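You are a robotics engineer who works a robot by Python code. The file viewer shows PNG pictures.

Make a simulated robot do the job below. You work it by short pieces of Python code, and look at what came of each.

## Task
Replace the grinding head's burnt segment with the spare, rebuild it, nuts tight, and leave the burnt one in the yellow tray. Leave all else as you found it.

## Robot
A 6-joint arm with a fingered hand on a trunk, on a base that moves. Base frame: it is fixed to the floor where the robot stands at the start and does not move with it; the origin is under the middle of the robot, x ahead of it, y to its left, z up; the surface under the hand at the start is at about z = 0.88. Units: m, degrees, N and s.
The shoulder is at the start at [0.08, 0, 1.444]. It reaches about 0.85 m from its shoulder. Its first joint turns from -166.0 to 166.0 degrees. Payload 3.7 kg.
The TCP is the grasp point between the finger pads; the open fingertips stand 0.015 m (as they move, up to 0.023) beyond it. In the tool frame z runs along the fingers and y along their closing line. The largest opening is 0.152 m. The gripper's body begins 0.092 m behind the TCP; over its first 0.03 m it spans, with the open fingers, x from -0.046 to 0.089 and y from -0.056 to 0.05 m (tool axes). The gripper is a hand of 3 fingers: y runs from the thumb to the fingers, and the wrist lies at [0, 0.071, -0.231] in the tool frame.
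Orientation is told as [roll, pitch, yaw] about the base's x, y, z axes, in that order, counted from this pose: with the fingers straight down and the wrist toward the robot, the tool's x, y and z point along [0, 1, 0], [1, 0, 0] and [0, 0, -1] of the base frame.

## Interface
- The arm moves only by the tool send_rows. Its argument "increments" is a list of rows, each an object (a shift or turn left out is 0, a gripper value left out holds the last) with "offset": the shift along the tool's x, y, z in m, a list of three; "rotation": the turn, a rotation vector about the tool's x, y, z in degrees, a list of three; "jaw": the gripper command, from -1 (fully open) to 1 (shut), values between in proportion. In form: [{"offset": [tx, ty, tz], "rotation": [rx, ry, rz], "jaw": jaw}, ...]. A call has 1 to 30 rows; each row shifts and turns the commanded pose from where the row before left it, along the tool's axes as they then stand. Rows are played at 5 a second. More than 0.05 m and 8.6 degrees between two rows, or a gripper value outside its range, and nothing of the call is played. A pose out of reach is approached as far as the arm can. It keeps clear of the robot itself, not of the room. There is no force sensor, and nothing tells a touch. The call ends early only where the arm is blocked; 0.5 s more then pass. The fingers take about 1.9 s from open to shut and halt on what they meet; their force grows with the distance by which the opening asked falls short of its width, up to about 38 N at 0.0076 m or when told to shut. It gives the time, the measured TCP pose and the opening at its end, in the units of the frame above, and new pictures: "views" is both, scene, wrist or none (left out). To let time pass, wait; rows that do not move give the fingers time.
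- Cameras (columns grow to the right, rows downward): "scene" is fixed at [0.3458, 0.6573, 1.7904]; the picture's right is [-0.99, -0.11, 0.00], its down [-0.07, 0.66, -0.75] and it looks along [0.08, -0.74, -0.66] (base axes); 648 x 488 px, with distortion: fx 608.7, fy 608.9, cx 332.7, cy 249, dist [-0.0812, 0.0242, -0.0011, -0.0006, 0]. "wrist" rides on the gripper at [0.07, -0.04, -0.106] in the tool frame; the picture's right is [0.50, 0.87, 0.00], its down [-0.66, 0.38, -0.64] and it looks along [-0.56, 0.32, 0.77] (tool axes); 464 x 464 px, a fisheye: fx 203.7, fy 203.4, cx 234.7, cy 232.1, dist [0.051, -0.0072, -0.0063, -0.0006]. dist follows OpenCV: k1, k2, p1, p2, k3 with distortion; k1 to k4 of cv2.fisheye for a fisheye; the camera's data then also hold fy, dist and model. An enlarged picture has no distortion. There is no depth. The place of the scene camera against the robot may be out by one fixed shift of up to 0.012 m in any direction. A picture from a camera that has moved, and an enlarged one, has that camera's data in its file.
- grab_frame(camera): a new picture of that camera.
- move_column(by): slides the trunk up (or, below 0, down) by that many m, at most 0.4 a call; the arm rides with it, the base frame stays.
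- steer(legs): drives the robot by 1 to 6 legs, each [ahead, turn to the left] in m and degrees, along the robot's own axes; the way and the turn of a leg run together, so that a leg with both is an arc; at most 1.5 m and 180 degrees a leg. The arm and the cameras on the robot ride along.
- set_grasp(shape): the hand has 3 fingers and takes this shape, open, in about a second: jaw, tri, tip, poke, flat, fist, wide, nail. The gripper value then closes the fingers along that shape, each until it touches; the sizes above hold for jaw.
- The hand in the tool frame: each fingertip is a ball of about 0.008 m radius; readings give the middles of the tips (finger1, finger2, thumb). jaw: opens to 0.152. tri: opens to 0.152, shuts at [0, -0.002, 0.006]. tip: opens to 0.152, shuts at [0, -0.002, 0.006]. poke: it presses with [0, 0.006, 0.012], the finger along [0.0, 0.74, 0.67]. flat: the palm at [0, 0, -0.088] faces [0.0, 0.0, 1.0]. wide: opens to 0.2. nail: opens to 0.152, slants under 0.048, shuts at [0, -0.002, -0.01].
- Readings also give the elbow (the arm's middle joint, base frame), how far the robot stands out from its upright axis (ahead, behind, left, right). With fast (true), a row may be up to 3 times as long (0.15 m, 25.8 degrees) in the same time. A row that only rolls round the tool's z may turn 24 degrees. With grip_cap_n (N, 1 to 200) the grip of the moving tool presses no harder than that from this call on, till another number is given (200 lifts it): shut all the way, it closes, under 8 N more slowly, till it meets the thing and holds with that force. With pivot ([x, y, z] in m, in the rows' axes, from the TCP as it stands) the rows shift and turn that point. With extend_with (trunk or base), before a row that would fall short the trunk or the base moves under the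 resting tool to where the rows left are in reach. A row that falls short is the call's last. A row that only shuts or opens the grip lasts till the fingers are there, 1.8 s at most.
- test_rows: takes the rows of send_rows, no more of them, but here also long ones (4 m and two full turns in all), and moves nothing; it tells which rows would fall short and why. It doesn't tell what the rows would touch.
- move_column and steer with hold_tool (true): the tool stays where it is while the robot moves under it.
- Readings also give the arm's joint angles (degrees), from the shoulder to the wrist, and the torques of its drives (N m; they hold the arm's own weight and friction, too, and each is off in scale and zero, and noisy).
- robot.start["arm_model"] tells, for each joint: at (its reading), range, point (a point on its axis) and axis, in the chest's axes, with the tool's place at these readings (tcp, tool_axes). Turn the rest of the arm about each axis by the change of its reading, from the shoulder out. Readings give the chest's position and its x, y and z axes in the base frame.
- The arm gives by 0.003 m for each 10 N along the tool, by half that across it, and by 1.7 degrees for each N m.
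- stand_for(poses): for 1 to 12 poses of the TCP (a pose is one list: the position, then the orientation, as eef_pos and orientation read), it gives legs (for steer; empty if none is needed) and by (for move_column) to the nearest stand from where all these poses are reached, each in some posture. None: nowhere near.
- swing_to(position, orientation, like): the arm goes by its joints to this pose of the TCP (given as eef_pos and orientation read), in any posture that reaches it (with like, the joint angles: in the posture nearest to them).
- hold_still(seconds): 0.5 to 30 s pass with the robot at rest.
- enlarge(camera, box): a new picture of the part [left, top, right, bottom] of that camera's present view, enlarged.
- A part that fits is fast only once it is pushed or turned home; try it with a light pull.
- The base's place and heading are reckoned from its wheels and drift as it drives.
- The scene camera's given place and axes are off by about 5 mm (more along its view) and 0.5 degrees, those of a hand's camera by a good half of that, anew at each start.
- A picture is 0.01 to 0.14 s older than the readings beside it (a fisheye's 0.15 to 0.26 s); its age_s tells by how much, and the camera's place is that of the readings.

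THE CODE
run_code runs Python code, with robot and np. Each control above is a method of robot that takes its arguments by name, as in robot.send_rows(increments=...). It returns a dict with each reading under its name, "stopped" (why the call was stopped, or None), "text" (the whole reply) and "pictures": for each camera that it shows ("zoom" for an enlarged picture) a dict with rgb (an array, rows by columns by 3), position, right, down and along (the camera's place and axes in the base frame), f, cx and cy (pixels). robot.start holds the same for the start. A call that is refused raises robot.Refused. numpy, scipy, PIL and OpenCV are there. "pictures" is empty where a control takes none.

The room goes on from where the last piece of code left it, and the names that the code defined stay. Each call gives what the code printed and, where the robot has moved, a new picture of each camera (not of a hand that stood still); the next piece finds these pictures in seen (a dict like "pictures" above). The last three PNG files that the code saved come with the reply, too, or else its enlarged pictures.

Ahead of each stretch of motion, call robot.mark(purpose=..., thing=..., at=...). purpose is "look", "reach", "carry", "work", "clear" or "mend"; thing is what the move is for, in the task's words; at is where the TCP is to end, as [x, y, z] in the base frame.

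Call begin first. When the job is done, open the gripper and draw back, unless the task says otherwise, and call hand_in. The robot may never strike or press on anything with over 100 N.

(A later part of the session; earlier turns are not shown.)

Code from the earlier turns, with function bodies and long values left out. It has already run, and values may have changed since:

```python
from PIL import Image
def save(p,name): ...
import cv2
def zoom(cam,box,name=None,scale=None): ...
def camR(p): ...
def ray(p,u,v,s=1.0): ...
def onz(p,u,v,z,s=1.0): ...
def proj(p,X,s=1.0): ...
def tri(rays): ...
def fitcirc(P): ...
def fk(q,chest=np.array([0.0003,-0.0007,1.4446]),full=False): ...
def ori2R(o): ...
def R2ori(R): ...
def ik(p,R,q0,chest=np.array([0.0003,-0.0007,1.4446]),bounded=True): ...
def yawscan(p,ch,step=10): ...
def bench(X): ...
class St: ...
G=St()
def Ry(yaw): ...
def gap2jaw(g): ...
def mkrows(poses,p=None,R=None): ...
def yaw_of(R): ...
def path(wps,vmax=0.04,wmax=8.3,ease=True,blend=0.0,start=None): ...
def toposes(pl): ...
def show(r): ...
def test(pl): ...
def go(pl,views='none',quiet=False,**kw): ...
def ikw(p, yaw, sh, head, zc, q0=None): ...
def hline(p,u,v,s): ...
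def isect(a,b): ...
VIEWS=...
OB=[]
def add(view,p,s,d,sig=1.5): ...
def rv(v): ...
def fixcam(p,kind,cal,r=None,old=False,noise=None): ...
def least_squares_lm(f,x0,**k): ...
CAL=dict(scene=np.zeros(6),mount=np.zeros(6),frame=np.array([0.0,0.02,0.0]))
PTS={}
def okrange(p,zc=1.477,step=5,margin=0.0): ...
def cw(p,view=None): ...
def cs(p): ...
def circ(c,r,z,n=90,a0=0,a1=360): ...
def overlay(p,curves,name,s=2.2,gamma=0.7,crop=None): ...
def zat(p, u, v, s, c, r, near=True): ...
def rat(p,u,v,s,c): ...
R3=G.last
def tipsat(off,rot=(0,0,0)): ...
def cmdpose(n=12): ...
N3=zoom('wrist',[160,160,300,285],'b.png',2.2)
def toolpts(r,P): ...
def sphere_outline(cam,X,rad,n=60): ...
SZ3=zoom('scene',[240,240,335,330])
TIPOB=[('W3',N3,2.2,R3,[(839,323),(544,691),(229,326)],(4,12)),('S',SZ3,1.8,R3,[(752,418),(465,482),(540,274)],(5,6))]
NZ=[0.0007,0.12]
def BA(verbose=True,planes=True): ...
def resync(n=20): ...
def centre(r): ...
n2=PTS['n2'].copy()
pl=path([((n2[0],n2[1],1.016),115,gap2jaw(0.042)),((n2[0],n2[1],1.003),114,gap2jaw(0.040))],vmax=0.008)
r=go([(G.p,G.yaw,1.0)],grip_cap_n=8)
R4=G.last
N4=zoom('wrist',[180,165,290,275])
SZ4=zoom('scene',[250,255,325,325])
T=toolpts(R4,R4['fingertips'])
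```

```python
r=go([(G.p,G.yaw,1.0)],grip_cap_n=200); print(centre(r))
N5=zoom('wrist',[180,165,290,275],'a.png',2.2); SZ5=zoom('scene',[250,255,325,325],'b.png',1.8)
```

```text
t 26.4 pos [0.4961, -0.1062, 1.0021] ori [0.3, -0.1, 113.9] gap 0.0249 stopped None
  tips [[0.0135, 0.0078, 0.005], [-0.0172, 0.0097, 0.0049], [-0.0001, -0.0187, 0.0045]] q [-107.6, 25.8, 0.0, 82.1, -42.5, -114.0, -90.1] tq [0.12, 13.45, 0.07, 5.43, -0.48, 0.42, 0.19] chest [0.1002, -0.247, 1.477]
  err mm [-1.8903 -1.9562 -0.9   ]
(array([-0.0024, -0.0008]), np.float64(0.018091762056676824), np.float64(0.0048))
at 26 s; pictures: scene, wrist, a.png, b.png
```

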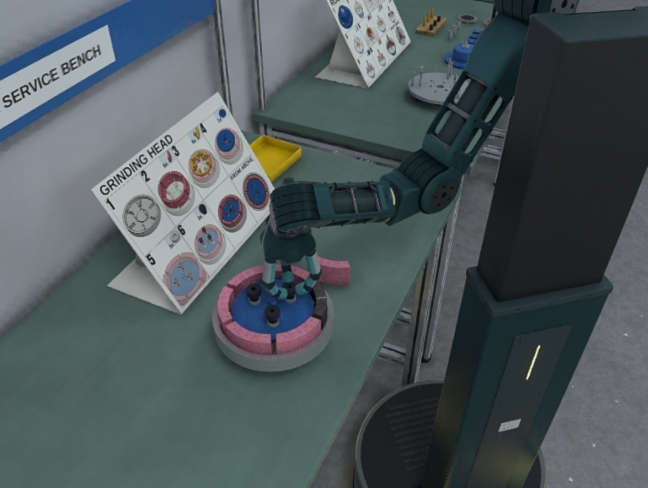

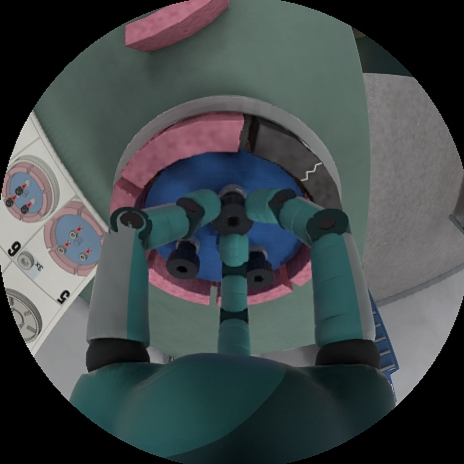

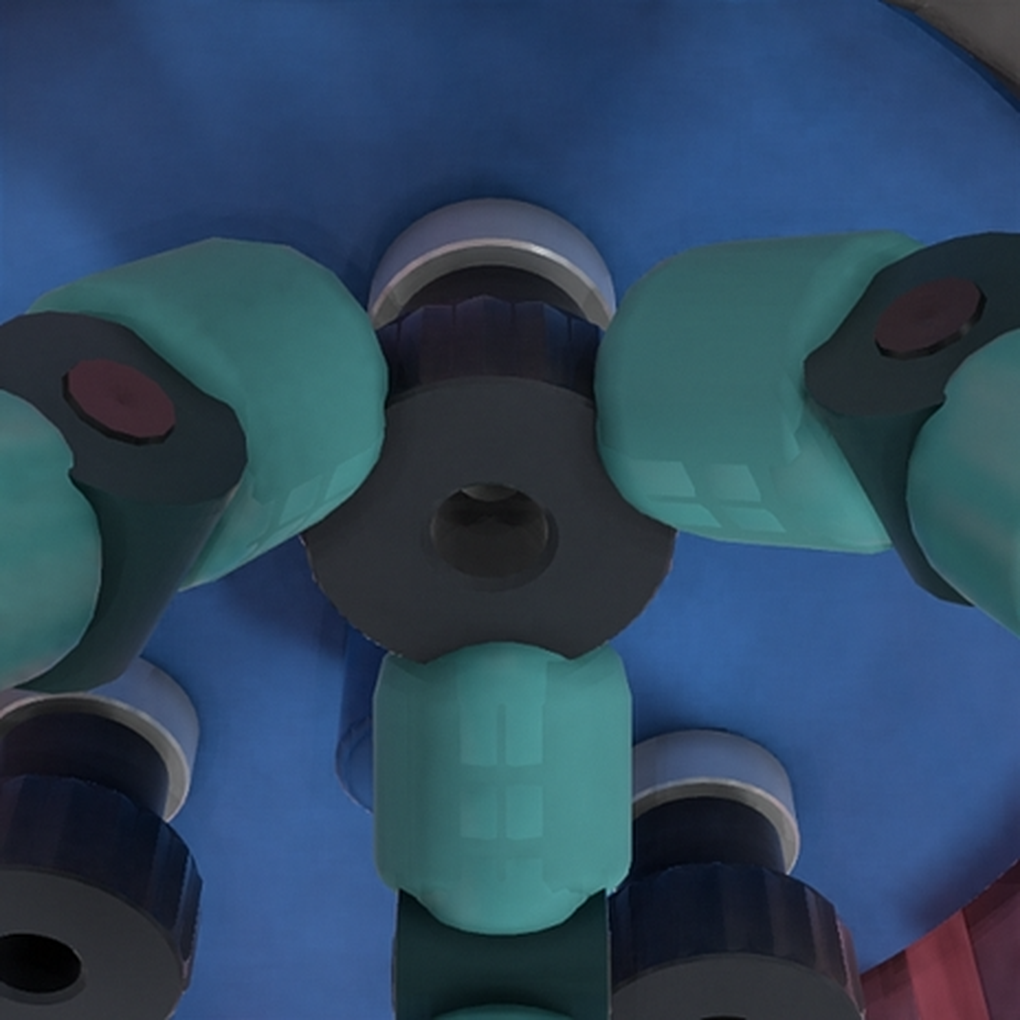

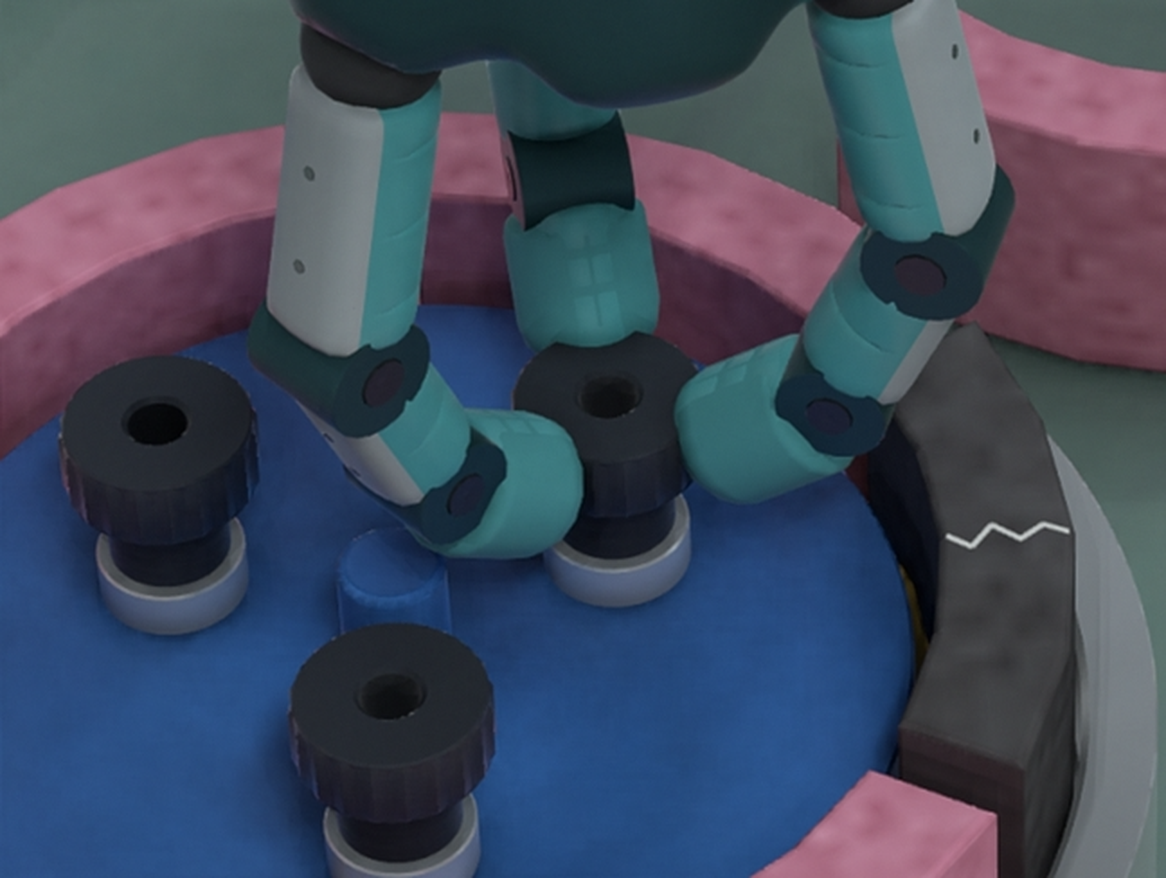

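```python
def roll(y1,dz=0.0,step=20.0,jaw=None):
    n=int(np.ceil(abs(y1-G.yaw)/step)); 
    return [(G.p+np.array([0,0,dz*(i+1)/n]),G.yaw+(y1-G.yaw)*(i+1)/n,G.jaw if jaw is None else jaw) for i in range(n)]
pl=roll(201,0,12)
test(pl)
r=go(pl); print(centre(r))
R6=r
N6=zoom('wrist',[180,165,290,275],'a.png',2.2); SZ6=zoom('scene',[250,255,325,325],'b.png',1.8)
```

```text
8 every row is in reach
fingertips at the last pose, as now bent (base frame): [[0.495, -0.121, 0.998], [0.483, -0.093, 0.998], [0.514, -0.098, 0.999]]
t 28.5 pos [0.4989, -0.1062, 1.0019] ori [0.1, 0.2, -159.0] gap 0.0247 stopped None
  tips [[0.0135, 0.0078, 0.005], [-0.016, 0.0093, 0.0047], [-0.0001, -0.0187, 0.0045]] q [-100.4, 12.0, 0.0, 103.7, -7.8, -76.2, -169.5] tq [-1.82, 12.32, 0.04, 6.13, 0.9, 1.28, 0.43] chest [0.1013, -0.248, 1.4762]
  err mm [ 0.9097 -1.9562 -1.1   ]
(array([-0.0017, -0.0011]), np.float64(0.017658749142461076), np.float64(0.004733333333333333))
at 28 s; pictures: scene, wrist, a.png, b.png
```

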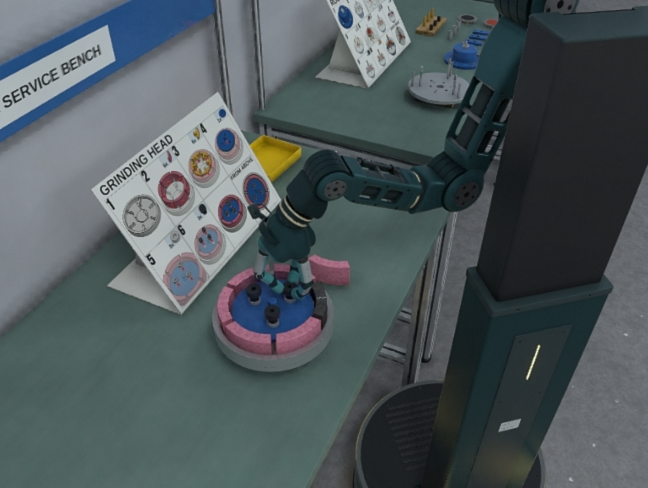

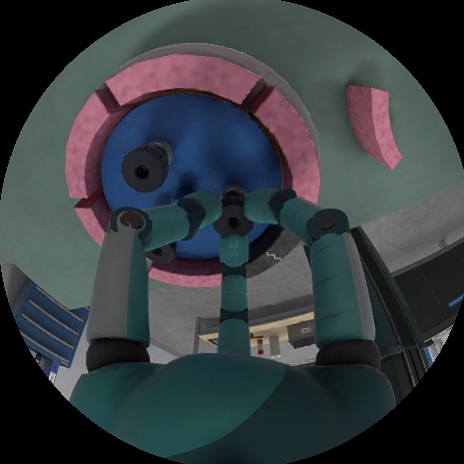

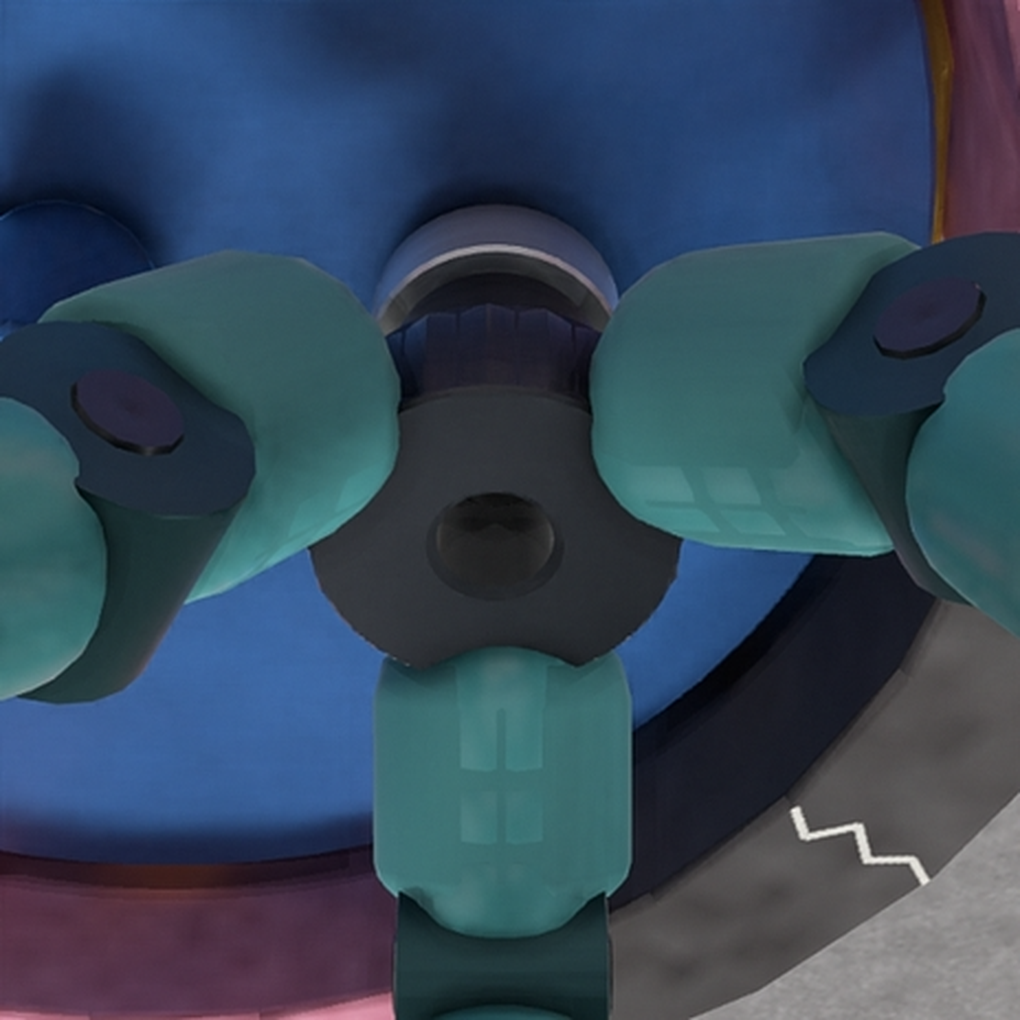

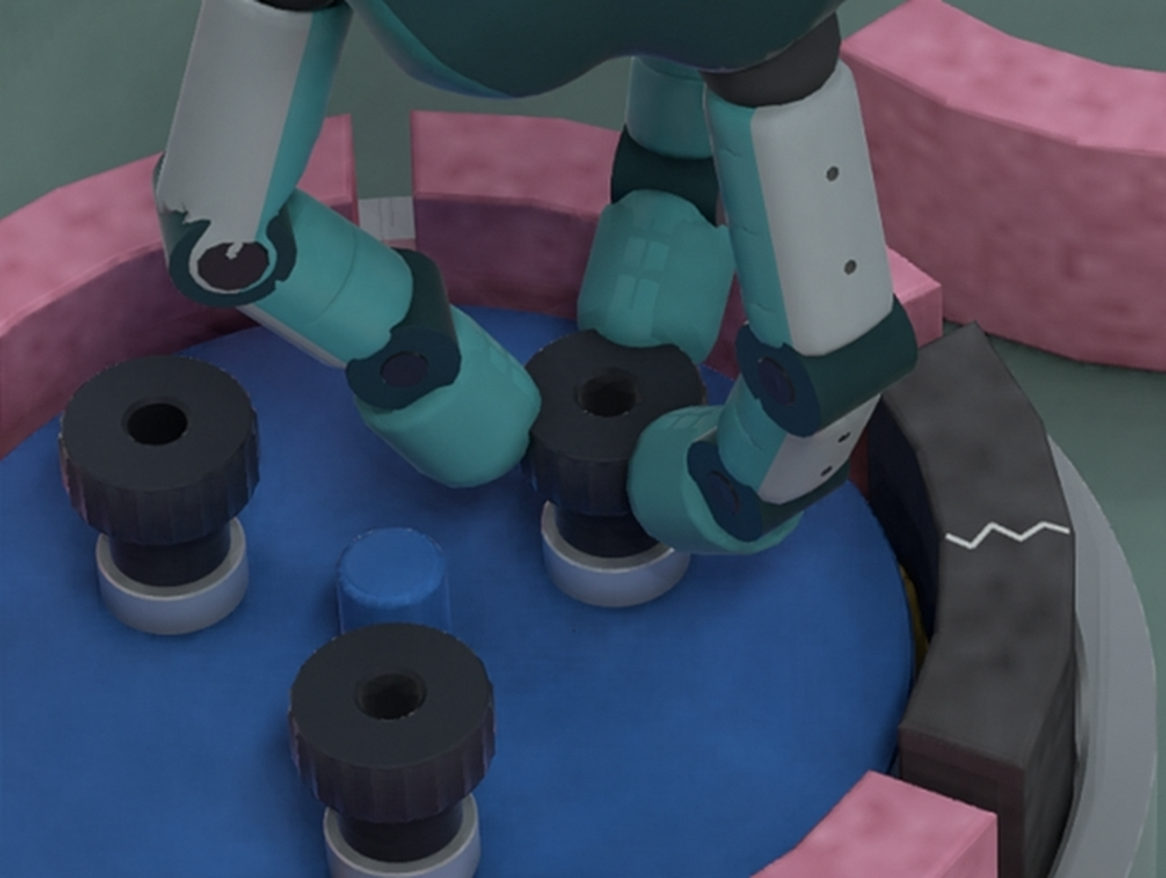

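```python
def gray(p): return cv2.cvtColor(p['rgb'],cv2.COLOR_RGB2GRAY).astype(np.float32)
def match(pa,pb,u,v,hw,hh,search=14,up=8):
    a=gray(pa);b=gray(pb); u=int(round(u));v=int(round(v))
    t=a[v-hh:v+hh+1,u-hw:u+hw+1]; s=b[v-hh-search:v+hh+1+search,u-hw-search:u+hw+1+search]
    t=cv2.resize(t,None,fx=up,fy=up,interpolation=cv2.INTER_CUBIC); s=cv2.resize(s,None,fx=up,fy=up,interpolation=cv2.INTER_CUBIC)
    m=cv2.matchTemplate(s,t,cv2.TM_CCOEFF_NORMED); _,mx,_,l=cv2.minMaxLoc(m)
    return np.array(l)/up-search,round(mx,3)
for pa in (SZ4,SZ5):
    print('n2',match(pa,SZ6,608/1.8,397/1.8,20,16),'n1',match(pa,SZ6,156/1.8,423/1.8,24,18),'n3',match(pa,SZ6,391/1.8,696/1.8,24,18))
c=cs(SZ5); print('px per mm up',proj(c,PTS['n2']+[0,0,0.001])-proj(c,PTS['n2']))
def enh(p,box,s=4,g=0.5):
    a=p['rgb'][box[1]:box[3],box[0]:box[2]].astype(float); a=(a-a.min())/(np.percentile(a,90)-a.min()); a=np.clip(a,0,1)**g
    return cv2.resize((a*255).astype(np.uint8),None,fx=s,fy=s,interpolation=cv2.INTER_CUBIC)
Image.fromarray(np.hstack([enh(p,(160,100,290,290),3,0.7) for p in (N4,N5,N6)])).save('a.png')
```

```text
n2 (array([ 0.375, -0.875]), 0.909) n1 (array([0.125, 0.   ]), 0.994) n3 (array([0., 0.]), 0.987)
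n2 (array([ 0.375, -0.875]), 0.908) n1 (array([0.125, 0.   ]), 0.995) n3 (array([0., 0.]), 0.987)
px per mm up [[-0.146  -2.7029]]
at 28 s; pictures: a.png
```

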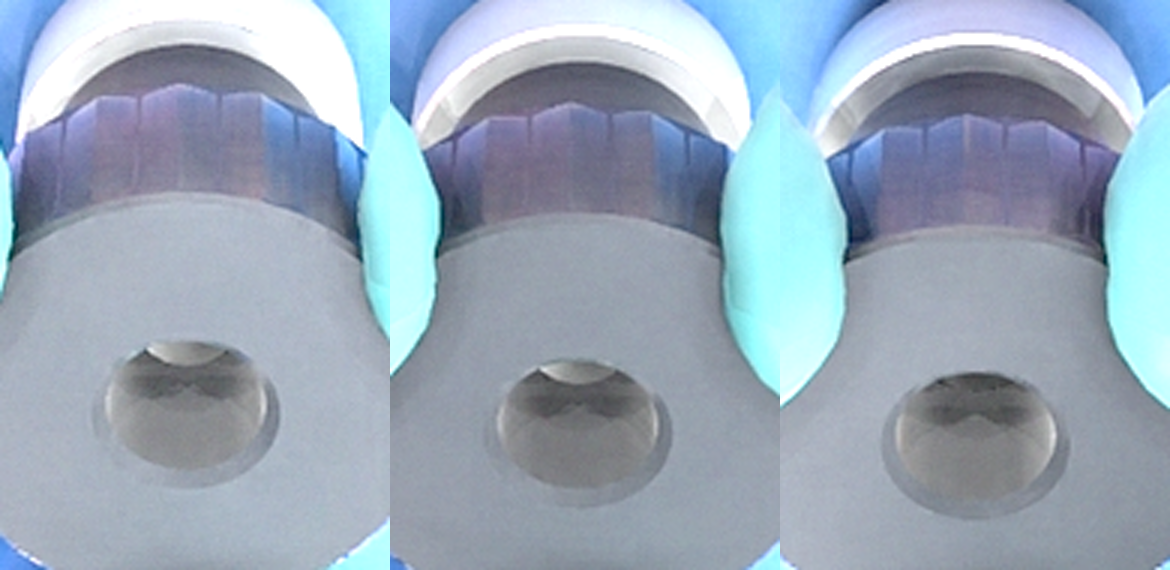

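```python
NB=[250,255,325,325]
REF=dict(img=SZ6)
def nut_rise(key,refimg,ref_rise,img=None,search=16):
    p=zoom('scene',NB) if img is None else img
    c=cs(p); X=PTS[key]+[0,0,ref_rise]; u,v=proj(c,X)[0]
    d,q=match(refimg,p,u,v,19,15,search=search,up=4)
    k=(proj(c,X+[0,0,0.001])-proj(c,X))[0]
    return ref_rise+d[1]/k[1]*0.001,d[0]-d[1]*k[0]/k[1],q,p
OPEN=gap2jaw(0.036)
def stroke(xy,z,ya,yb,dz,cap=20,step=22.5,back_step=22.5,first=False):
    """open, roll back to ya at height z, shut, roll to yb while moving dz"""
    pl=[]
    P=np.array([xy[0],xy[1],z]); 
    if not first:
        pl.append((G.p.copy(),G.yaw,OPEN))
        n=int(np.ceil(abs(ya-G.yaw)/back_step))
        # the height changes in a row of its own kind: small shifts ride on the roll
        for i in range(n): pl.append((G.p+(P-G.p)*(i+1)/n,G.yaw+(ya-G.yaw)*(i+1)/n,OPEN))
    pl.append((P,ya,1.0))
    n=int(np.ceil(abs(yb-ya)/step))
    for i in range(n): pl.append((P+np.array([0,0,dz*(i+1)/n]),ya+(yb-ya)*(i+1)/n,1.0))
    return pl
pl=stroke(n2,1.003,113,202,0.0012)
try: test(pl)
except robot.Refused as e: print('refused',e)
```

```text
10 every row is in reach
fingertips at the last pose, as now bent (base frame): [[0.495, -0.121, 0.999], [0.482, -0.094, 0.999], [0.514, -0.098, 1.0]]
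at 28 s; pictures: scene, wrist
```

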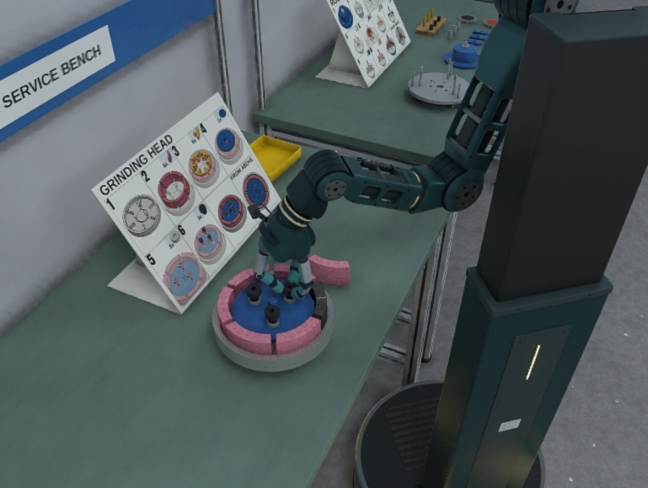

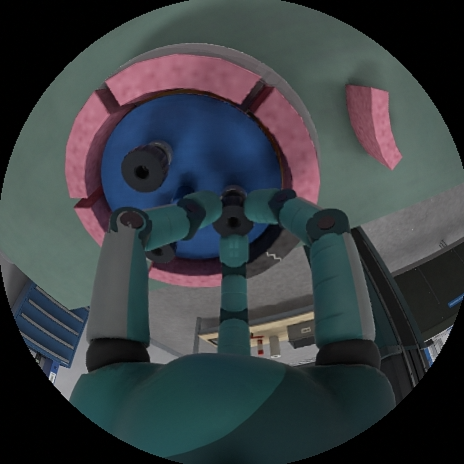

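```python
rise=0.0003; turned=87; LOG2=[(turned,rise)]
for k in range(2):
    pl=stroke(n2,1.003+rise-0.0003,113,202,0.0012)
    r=go(pl,grip_cap_n=20,quiet=True); turned+=89
    rise,lat,q,img=nut_rise('n2',SZ6,0.0003); LOG2.append((turned,rise))
    print(r['time_s'],turned,round(rise*1000,2),round(lat,2),q,r['eef_pos'],r['orientation'],r['finger_gap'],r['joint torques'])
N7=zoom('wrist',[180,165,290,275],'a.png',1.6); Image.fromarray(img['rgb']).save('b.png')
```

```text
33.0 176 0.58 -0.21 0.951 [0.4962, -0.1049, 1.0022] [0.3, 0.0, -157.7] 0.0251 [-0.56, 13.48, -0.21, 7.44, 0.53, 1.94, 0.25]
37.1 265 0.95 0.09 0.976 [0.497, -0.1038, 1.0021] [0.3, 0.1, -157.7] 0.0244 [1.66, 10.39, -0.52, 6.56, -0.6, 0.78, -0.21]
at 37 s; pictures: scene, wrist, a.png, b.png
```

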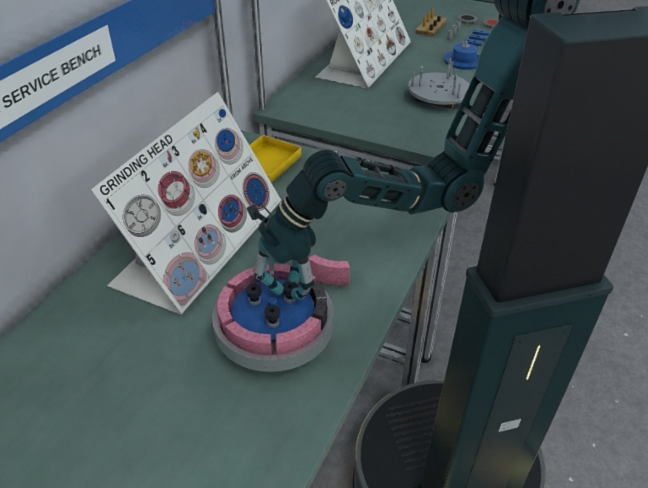

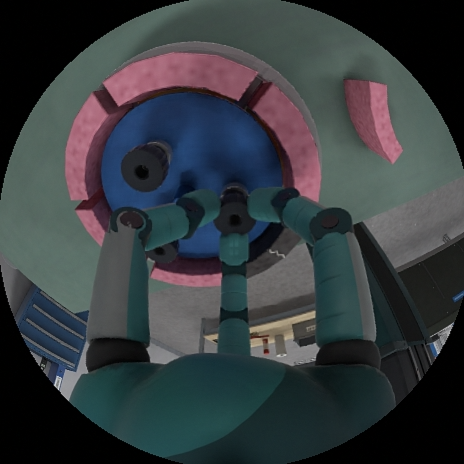

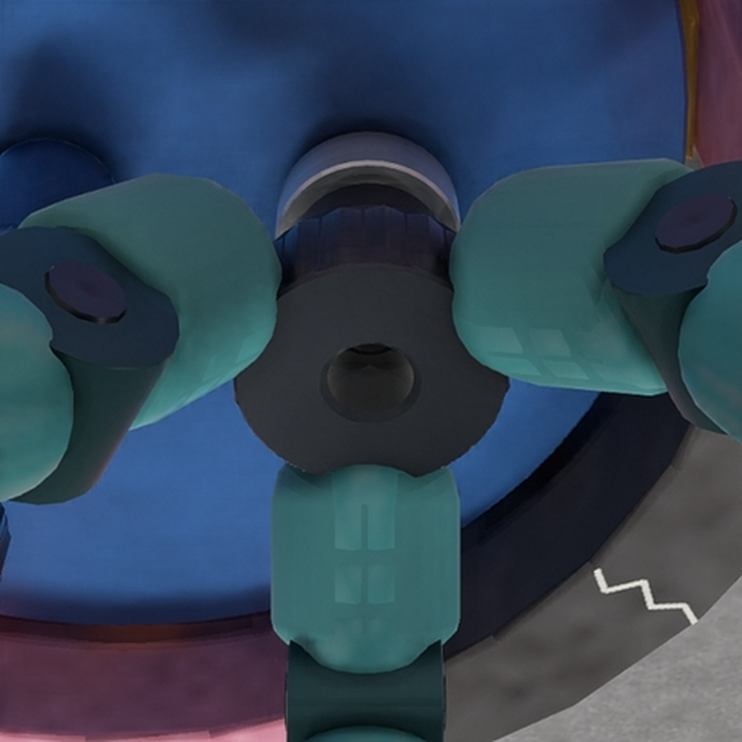

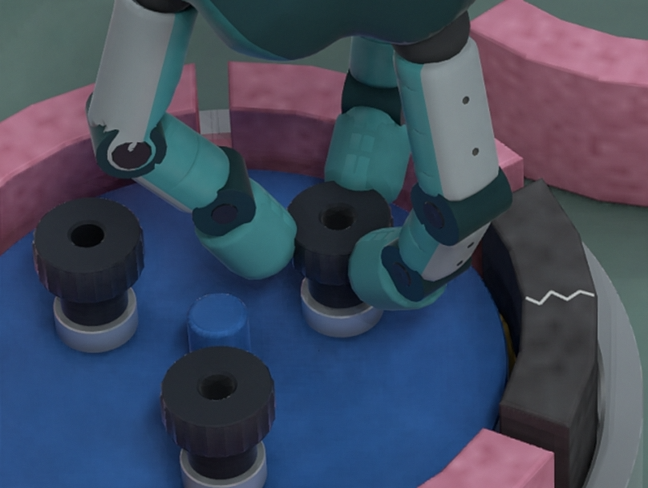

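```python
PITCH=0.00125
for k in range(8):
    exp=turned/360*PITCH
    pl=stroke(n2,1.0027+exp,113,202,0.0012)
    r=go(pl,grip_cap_n=20,quiet=True); turned+=89
    rise,lat,q,img=nut_rise('n2',SZ6,0.0003,search=24); LOG2.append((turned,rise))
    print(r['time_s'],turned,round(rise*1000,2),'exp',round(turned/360*1.25,2),round(lat,2),q,r['eef_pos'],r['finger_gap'],r['joint torques'])
    if r['stopped'] or abs(rise-turned/360*PITCH)>0.0006 or q<0.7: break
N7=zoom('wrist',[180,165,290,275],'a.png',1.6); Image.fromarray(img['rgb']).save('b.png')
```

```text
41.5 354 1.22 exp 1.23 -0.11 0.952 [0.4985, -0.1035, 1.0044] 0.0221 [0.18, 8.44, -0.06, 5.49, -0.45, 0.25, -0.05]
45.5 443 1.59 exp 1.54 -0.06 0.95 [0.498, -0.1037, 1.0046] 0.0209 [1.26, 9.67, -0.19, 5.83, -0.47, 0.49, -0.13]
49.6 532 1.78 exp 1.85 -0.03 0.963 [0.4966, -0.1036, 1.0039] 0.0203 [0.01, 9.82, 0.08, 6.58, 0.08, 0.49, 0.05]
54.1 621 2.15 exp 2.16 0.02 0.956 [0.4973, -0.1052, 1.0048] 0.0232 [0.28, 12.87, 0.19, 5.74, 0.01, 1.34, 0.04]
59.2 710 2.43 exp 2.47 -0.19 0.967 [0.4977, -0.1053, 1.0048] 0.0231 [0.17, 13.24, -0.05, 7.37, -0.28, 1.02, -0.01]
63.7 799 2.7 exp 2.77 -0.15 0.961 [0.4977, -0.105, 1.0082] 0.0244 [0.03, 11.39, -0.63, 5.77, 0.06, 1.1, 0.11]
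67.8 888 2.7 exp 3.08 -3.4 0.553 [0.496, -0.1046, 1.0129] 0.022 [0.16, 8.89, -0.37, 3.6, 0.0, 1.2, 0.1]
at 68 s; pictures: scene, wrist, a.png, b.png
```

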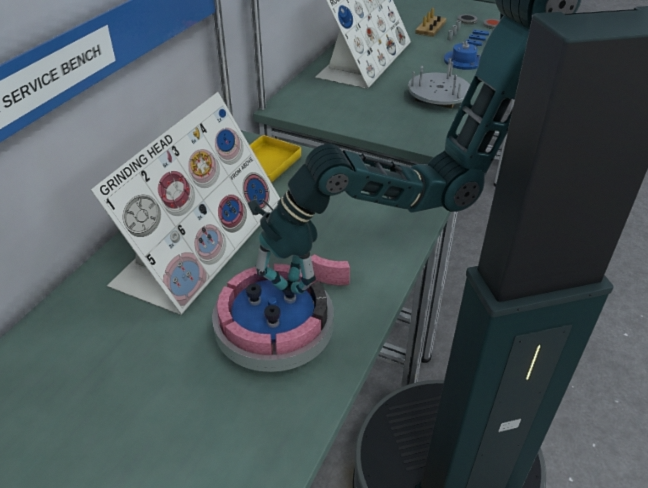

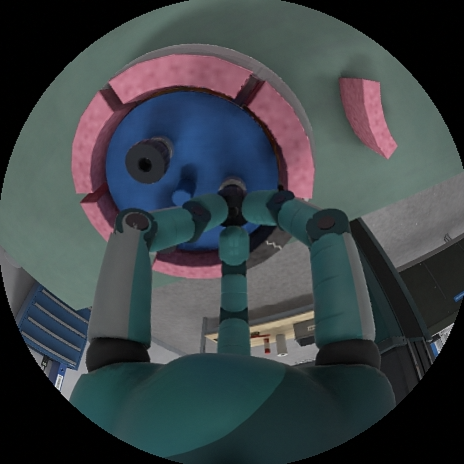

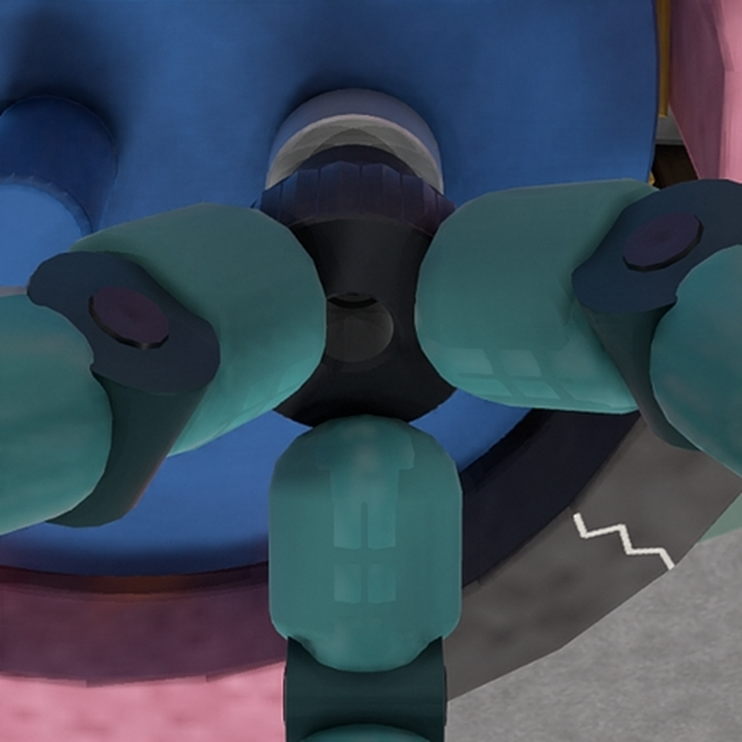

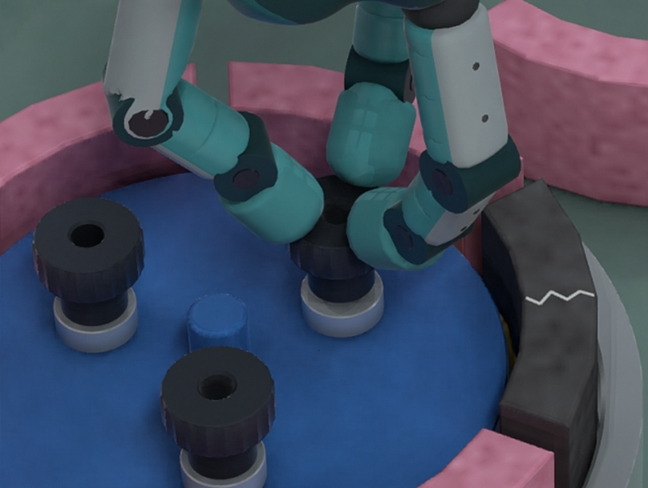

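```python
p,R,e=cmdpose(20); print(p,R2ori(R),e,'mine',G.p,G.yaw); show(G.last)
```

```text
[ 0.4978 -0.1046  1.0065] [   0.0066    0.0084 -157.988 ] 0.0009836179953267576 mine [ 0.498  -0.1042  1.0067] 202.0
t 67.8 pos [0.496, -0.1046, 1.0129] ori [0.1, 0.5, -157.7] gap 0.022 stopped None
  tips [[0.0127, 0.0081, 0.0032], [-0.0127, 0.0071, 0.0024], [-0.0004, -0.0136, 0.0041]] q [-100.2, 12.2, 0.0, 105.5, -6.6, -77.8, -171.1] tq [0.16, 8.89, -0.37, 3.6, 0.0, 1.2, 0.1] chest [0.0986, -0.2491, 1.4773]
at 68 s; pictures: scene, wrist
```

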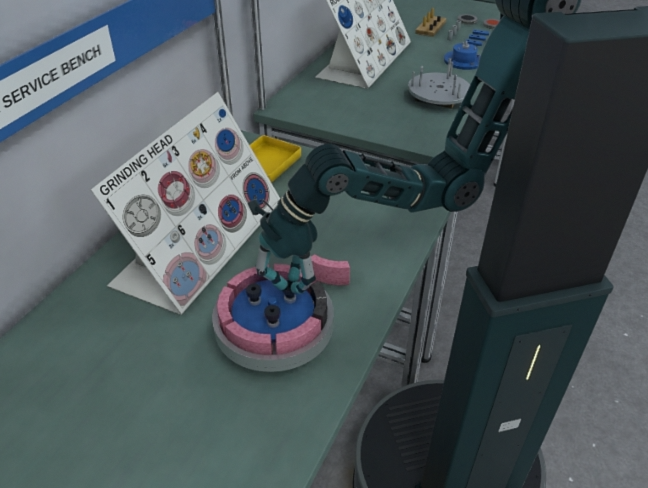

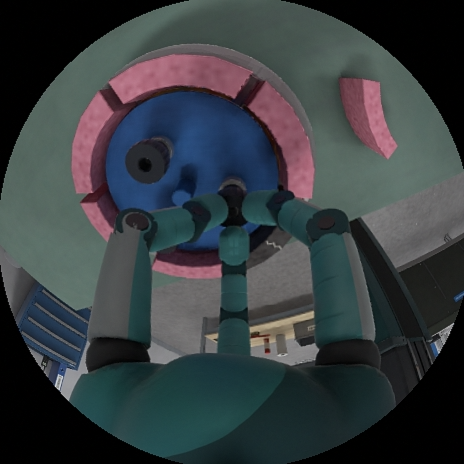

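```python
robot.mark(purpose='work',thing='first nut',at=[float(n2[0]),float(n2[1]),1.005])
pl=stroke(n2,1.0028,113,202,0.002)
r=go(pl,grip_cap_n=20); turned+=89
rise,lat,q,img=nut_rise('n2',SZ6,0.0003,search=30); print(turned,rise,lat,q)
N7=zoom('wrist',[180,165,290,275],'a.png',1.6); Image.fromarray(img['rgb']).save('b.png')
```

```text
t 72.0 pos [0.4976, -0.1044, 1.0039] ori [0.0, 0.1, -157.9] gap 0.0217 stopped None
  tips [[0.0165, 0.0091, 0.0056], [-0.0161, 0.0092, 0.0064], [0.0007, -0.018, 0.0057]] q [-100.1, 12.0, 0.0, 104.3, -6.7, -76.7, -170.7] tq [0.17, 11.07, -0.08, 6.87, 0.28, 0.74, 0.15] chest [0.1017, -0.2471, 1.4777]
  err mm [-0.3903 -0.1562 -0.9   ]
977 0.003351194021329792 -0.054369883092470095 0.953
at 72 s; pictures: scene, wrist, a.png, b.png
```

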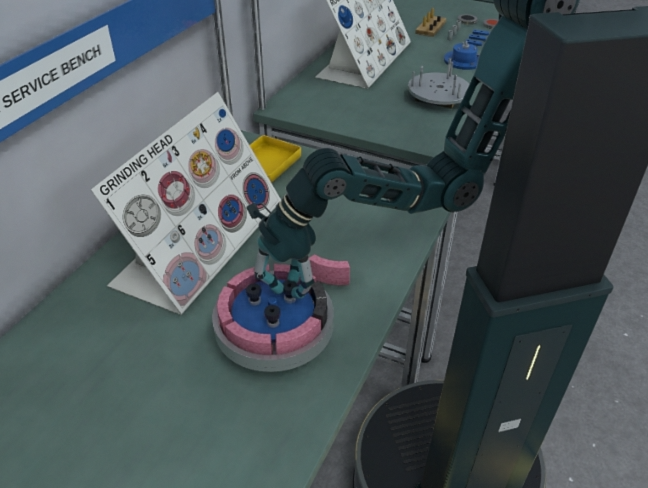

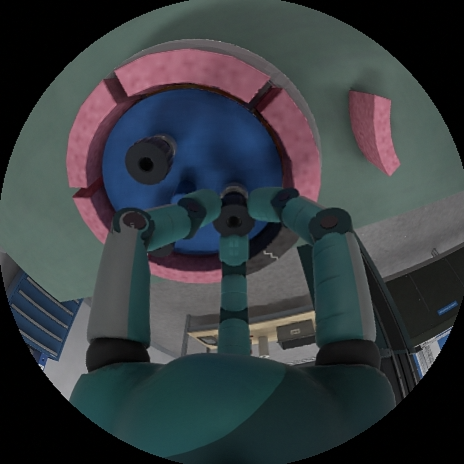

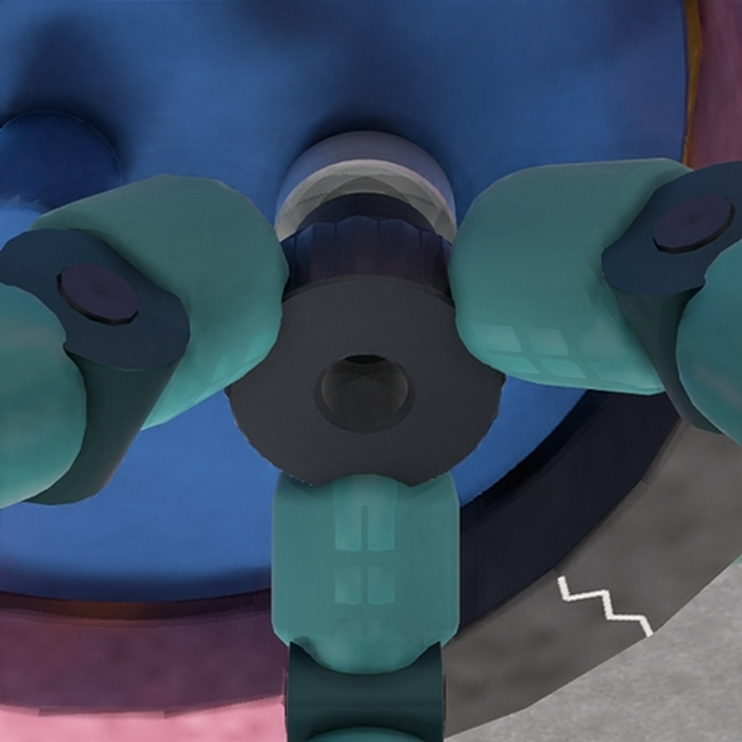

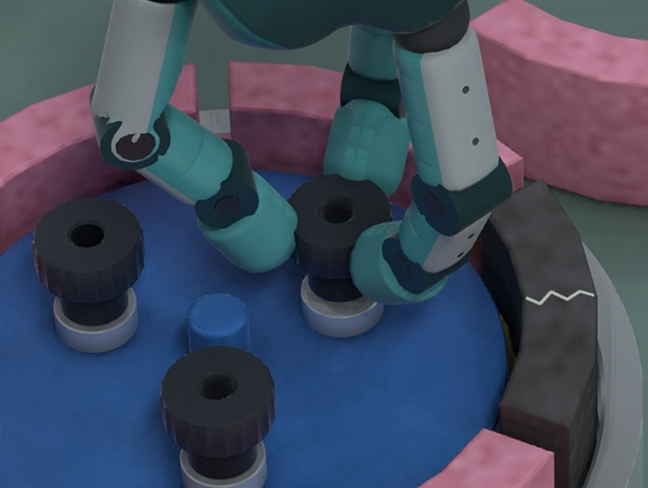

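```python
for k in range(8):
    exp=turned/360*PITCH
    pl=stroke(n2,max(1.0026,0.9990+exp),113,202,0.0018)
    r=go(pl,grip_cap_n=20,quiet=True); turned+=89
    rise,lat,q,img=nut_rise('n2',SZ6,0.0003,search=36); LOG2.append((turned,rise))
    print(r['time_s'],turned,round(rise*1000,2),'exp',round(turned/360*1.25,2),round(lat,2),q,r['eef_pos'],round(G.p[2],4),r['finger_gap'],r['joint torques'])
    if r['stopped'] or abs(rise-turned/360*PITCH)>0.0005 or q<0.7 or r['eef_pos'][2]>G.p[2]+0.002: break
N7=zoom('wrist',[180,165,290,275],'a.png',1.6); Image.fromarray(img['rgb']).save('b.png')
```

```text
76.1 1066 3.63 exp 3.7 -0.01 0.957 [0.4989, -0.1055, 1.0032] 1.0044 0.0208 [-0.76, 12.01, -0.14, 7.1, -0.24, 1.21, 0.03]
80.4 1155 3.91 exp 4.01 0.03 0.952 [0.4974, -0.1043, 1.0054] 1.0045 0.0219 [0.34, 13.25, -0.02, 7.44, -0.11, 1.21, 0.04]
84.9 1244 4.28 exp 4.32 0.08 0.958 [0.4983, -0.1033, 1.0069] 1.0048 0.0241 [0.88, 10.21, -0.52, 6.36, -0.13, 0.35, 0.01]
at 85 s; pictures: scene, wrist, a.png, b.png
```

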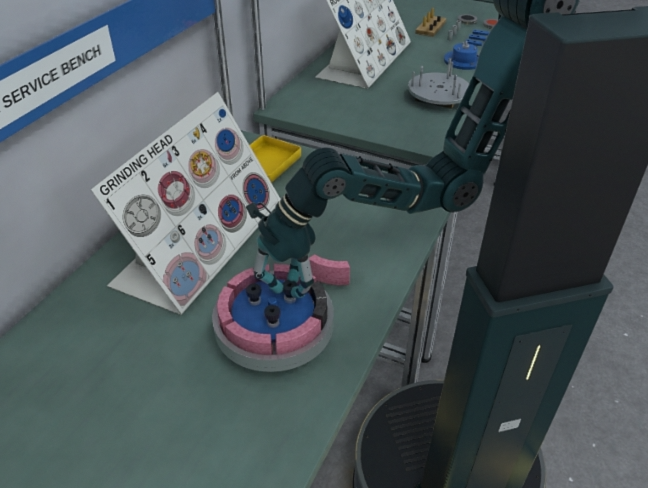

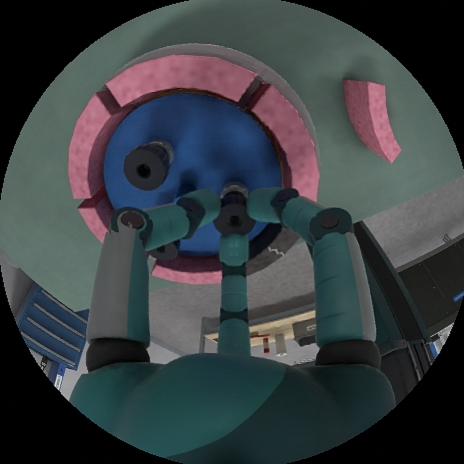

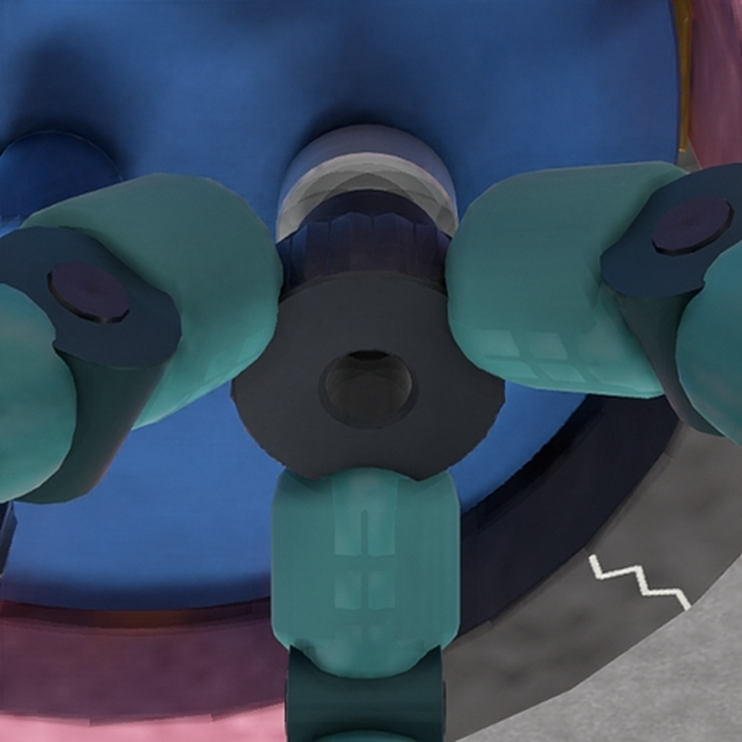

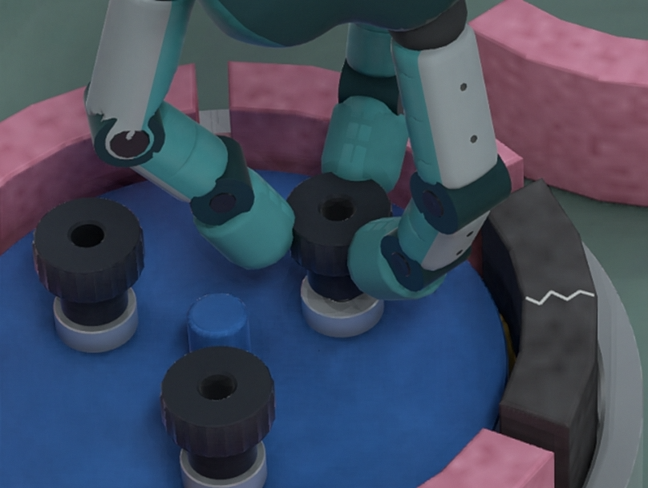

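```python
def back(xy,z,ya,step=23.5):
    P=np.array([xy[0],xy[1],z]); pl=[(G.p.copy(),G.yaw,OPEN)]
    d=ya-G.yaw; tail=min(6.0,abs(d)/4); n=int(np.ceil((abs(d)-tail)/step))
    fr=[(abs(d)-tail)/abs(d)*(i+1)/n for i in range(n)]+[1.0]
    return pl+[(G.p+(P-G.p)*f,G.yaw+d*f,OPEN) for f in fr]
def turn(P,ya,yb,dz,step=23.5):
    P=np.array(P,float); n=int(np.ceil(abs(yb-ya)/step))
    return [(P,ya,1.0)]+[(P+np.array([0,0,dz*(i+1)/n]),ya+(yb-ya)*(i+1)/n,1.0) for i in range(n)]
exp=turned/360*PITCH
r=go(back(n2,max(1.0026,0.9985+exp),114))
Sa=zoom('scene',NB,'c.png')
r=go(turn(G.p,114,203,0.0018),grip_cap_n=20); turned+=89
rise,lat,q,img=nut_rise('n2',SZ6,0.0003,search=36); print(turned,rise,turned/360*1.25,lat,q)
N7=zoom('wrist',[180,165,290,275],'a.png',1.6); Image.fromarray(img['rgb']).save('b.png')
```

```text
t 87.9 pos [0.4976, -0.1034, 1.0028] ori [0.1, -0.2, 114.0] gap 0.0342 stopped None
  tips [[0.0229, 0.0122, 0.006], [-0.0234, 0.0128, 0.0057], [-0.0001, -0.0266, 0.0056]] q [-107.6, 25.9, 0.0, 82.3, -42.4, -114.1, -90.0] tq [-0.65, 12.88, -0.11, 4.08, -0.5, 0.05, 0.15] chest [0.1005, -0.247, 1.4771]
  err mm [-0.3903  0.8438 -0.0194]
t 89.9 pos [0.4974, -0.1051, 1.0028] ori [0.0, 0.2, -156.9] gap 0.0221 stopped None
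  tips [[0.0156, 0.0094, 0.0052], [-0.0149, 0.0094, 0.0062], [-0.0002, -0.0192, 0.0061]] q [-99.9, 12.0, 0.0, 103.9, -6.0, -76.2, -171.7] tq [0.13, 11.77, -0.12, 6.96, -0.49, 1.19, -0.04] chest [0.1009, -0.2467, 1.4773]
  err mm [-0.5903 -0.8562 -1.8194]
1333 0.004460719119995171 4.628472222222222 -0.14232256785336828 0.944
at 90 s; pictures: scene, wrist, c.png, a.png, b.png
```

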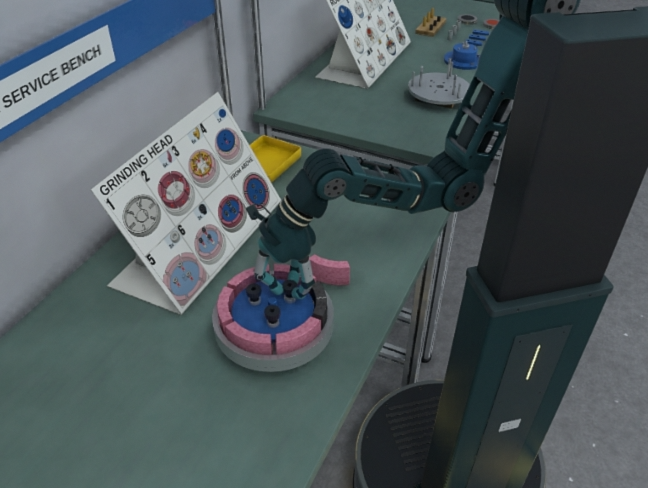

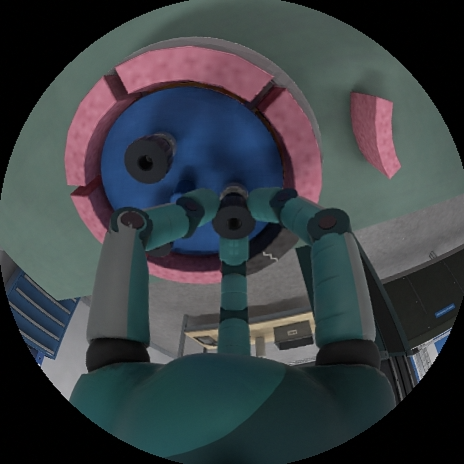

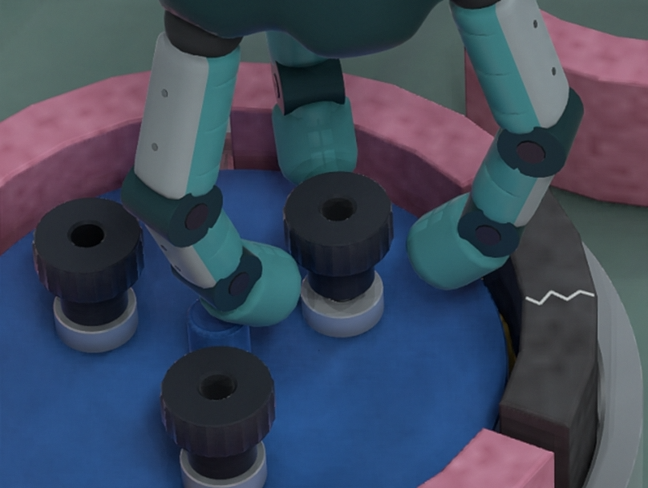

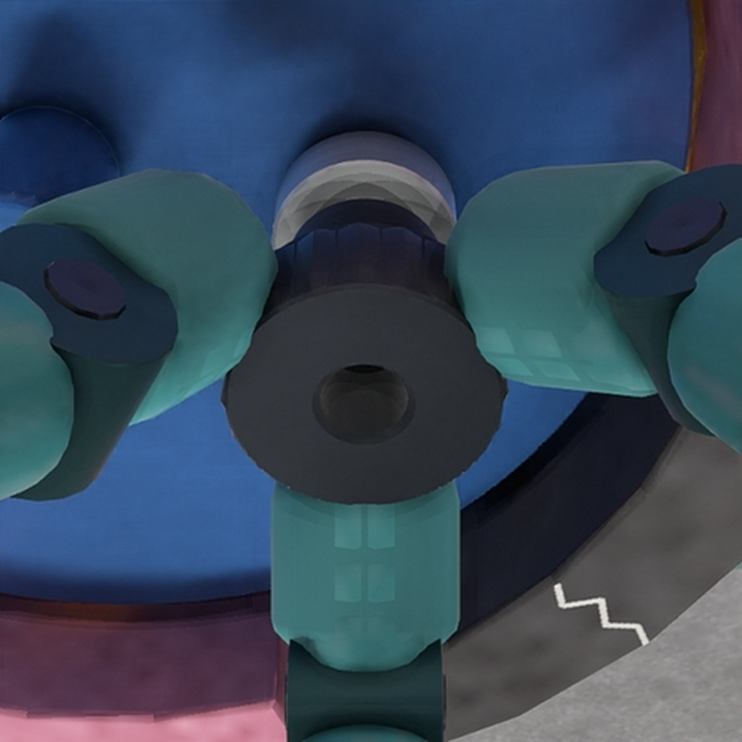

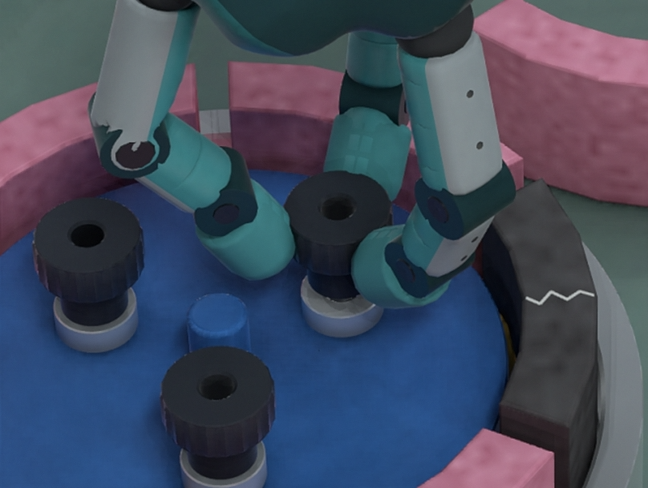

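```python
prev=rise
for k in range(10):
    r=go(back(n2,max(1.0026,0.9985+prev),114),quiet=True)
    r=go(turn(G.p,114,203,0.0018),grip_cap_n=20,quiet=True); turned+=89
    rise,lat,q,img=nut_rise('n2',SZ6,0.0003,search=40); LOG2.append((turned,rise))
    print(r['time_s'],turned,round(rise*1000,2),'exp',round(turned/360*1.25,2),round(lat,2),q,r['eef_pos'],round(G.p[2],4),r['finger_gap'],r['joint torques'])
    d=rise-prev; prev=rise
    if r['stopped'] or d>0.0007 or d<0.0001 or q<0.7 or r['eef_pos'][2]>G.p[2]+0.002: break
N7=zoom('wrist',[180,165,290,275],'a.png',1.6); Image.fromarray(img['rgb']).save('b.png')
```

```text
94.7 1422 4.83 exp 4.94 -0.09 0.947 [0.4978, -0.1046, 1.0032] 1.0048 0.0232 [1.24, 12.09, -0.49, 7.07, -0.45, 1.13, -0.08]
99.4 1511 8.62 exp 5.25 0.72 0.933 [0.4983, -0.1029, 1.0063] 1.0051 0.0221 [0.35, 9.01, 0.49, 5.38, -0.09, 0.61, 0.01]
at 99 s; pictures: scene, wrist, a.png, b.png
```

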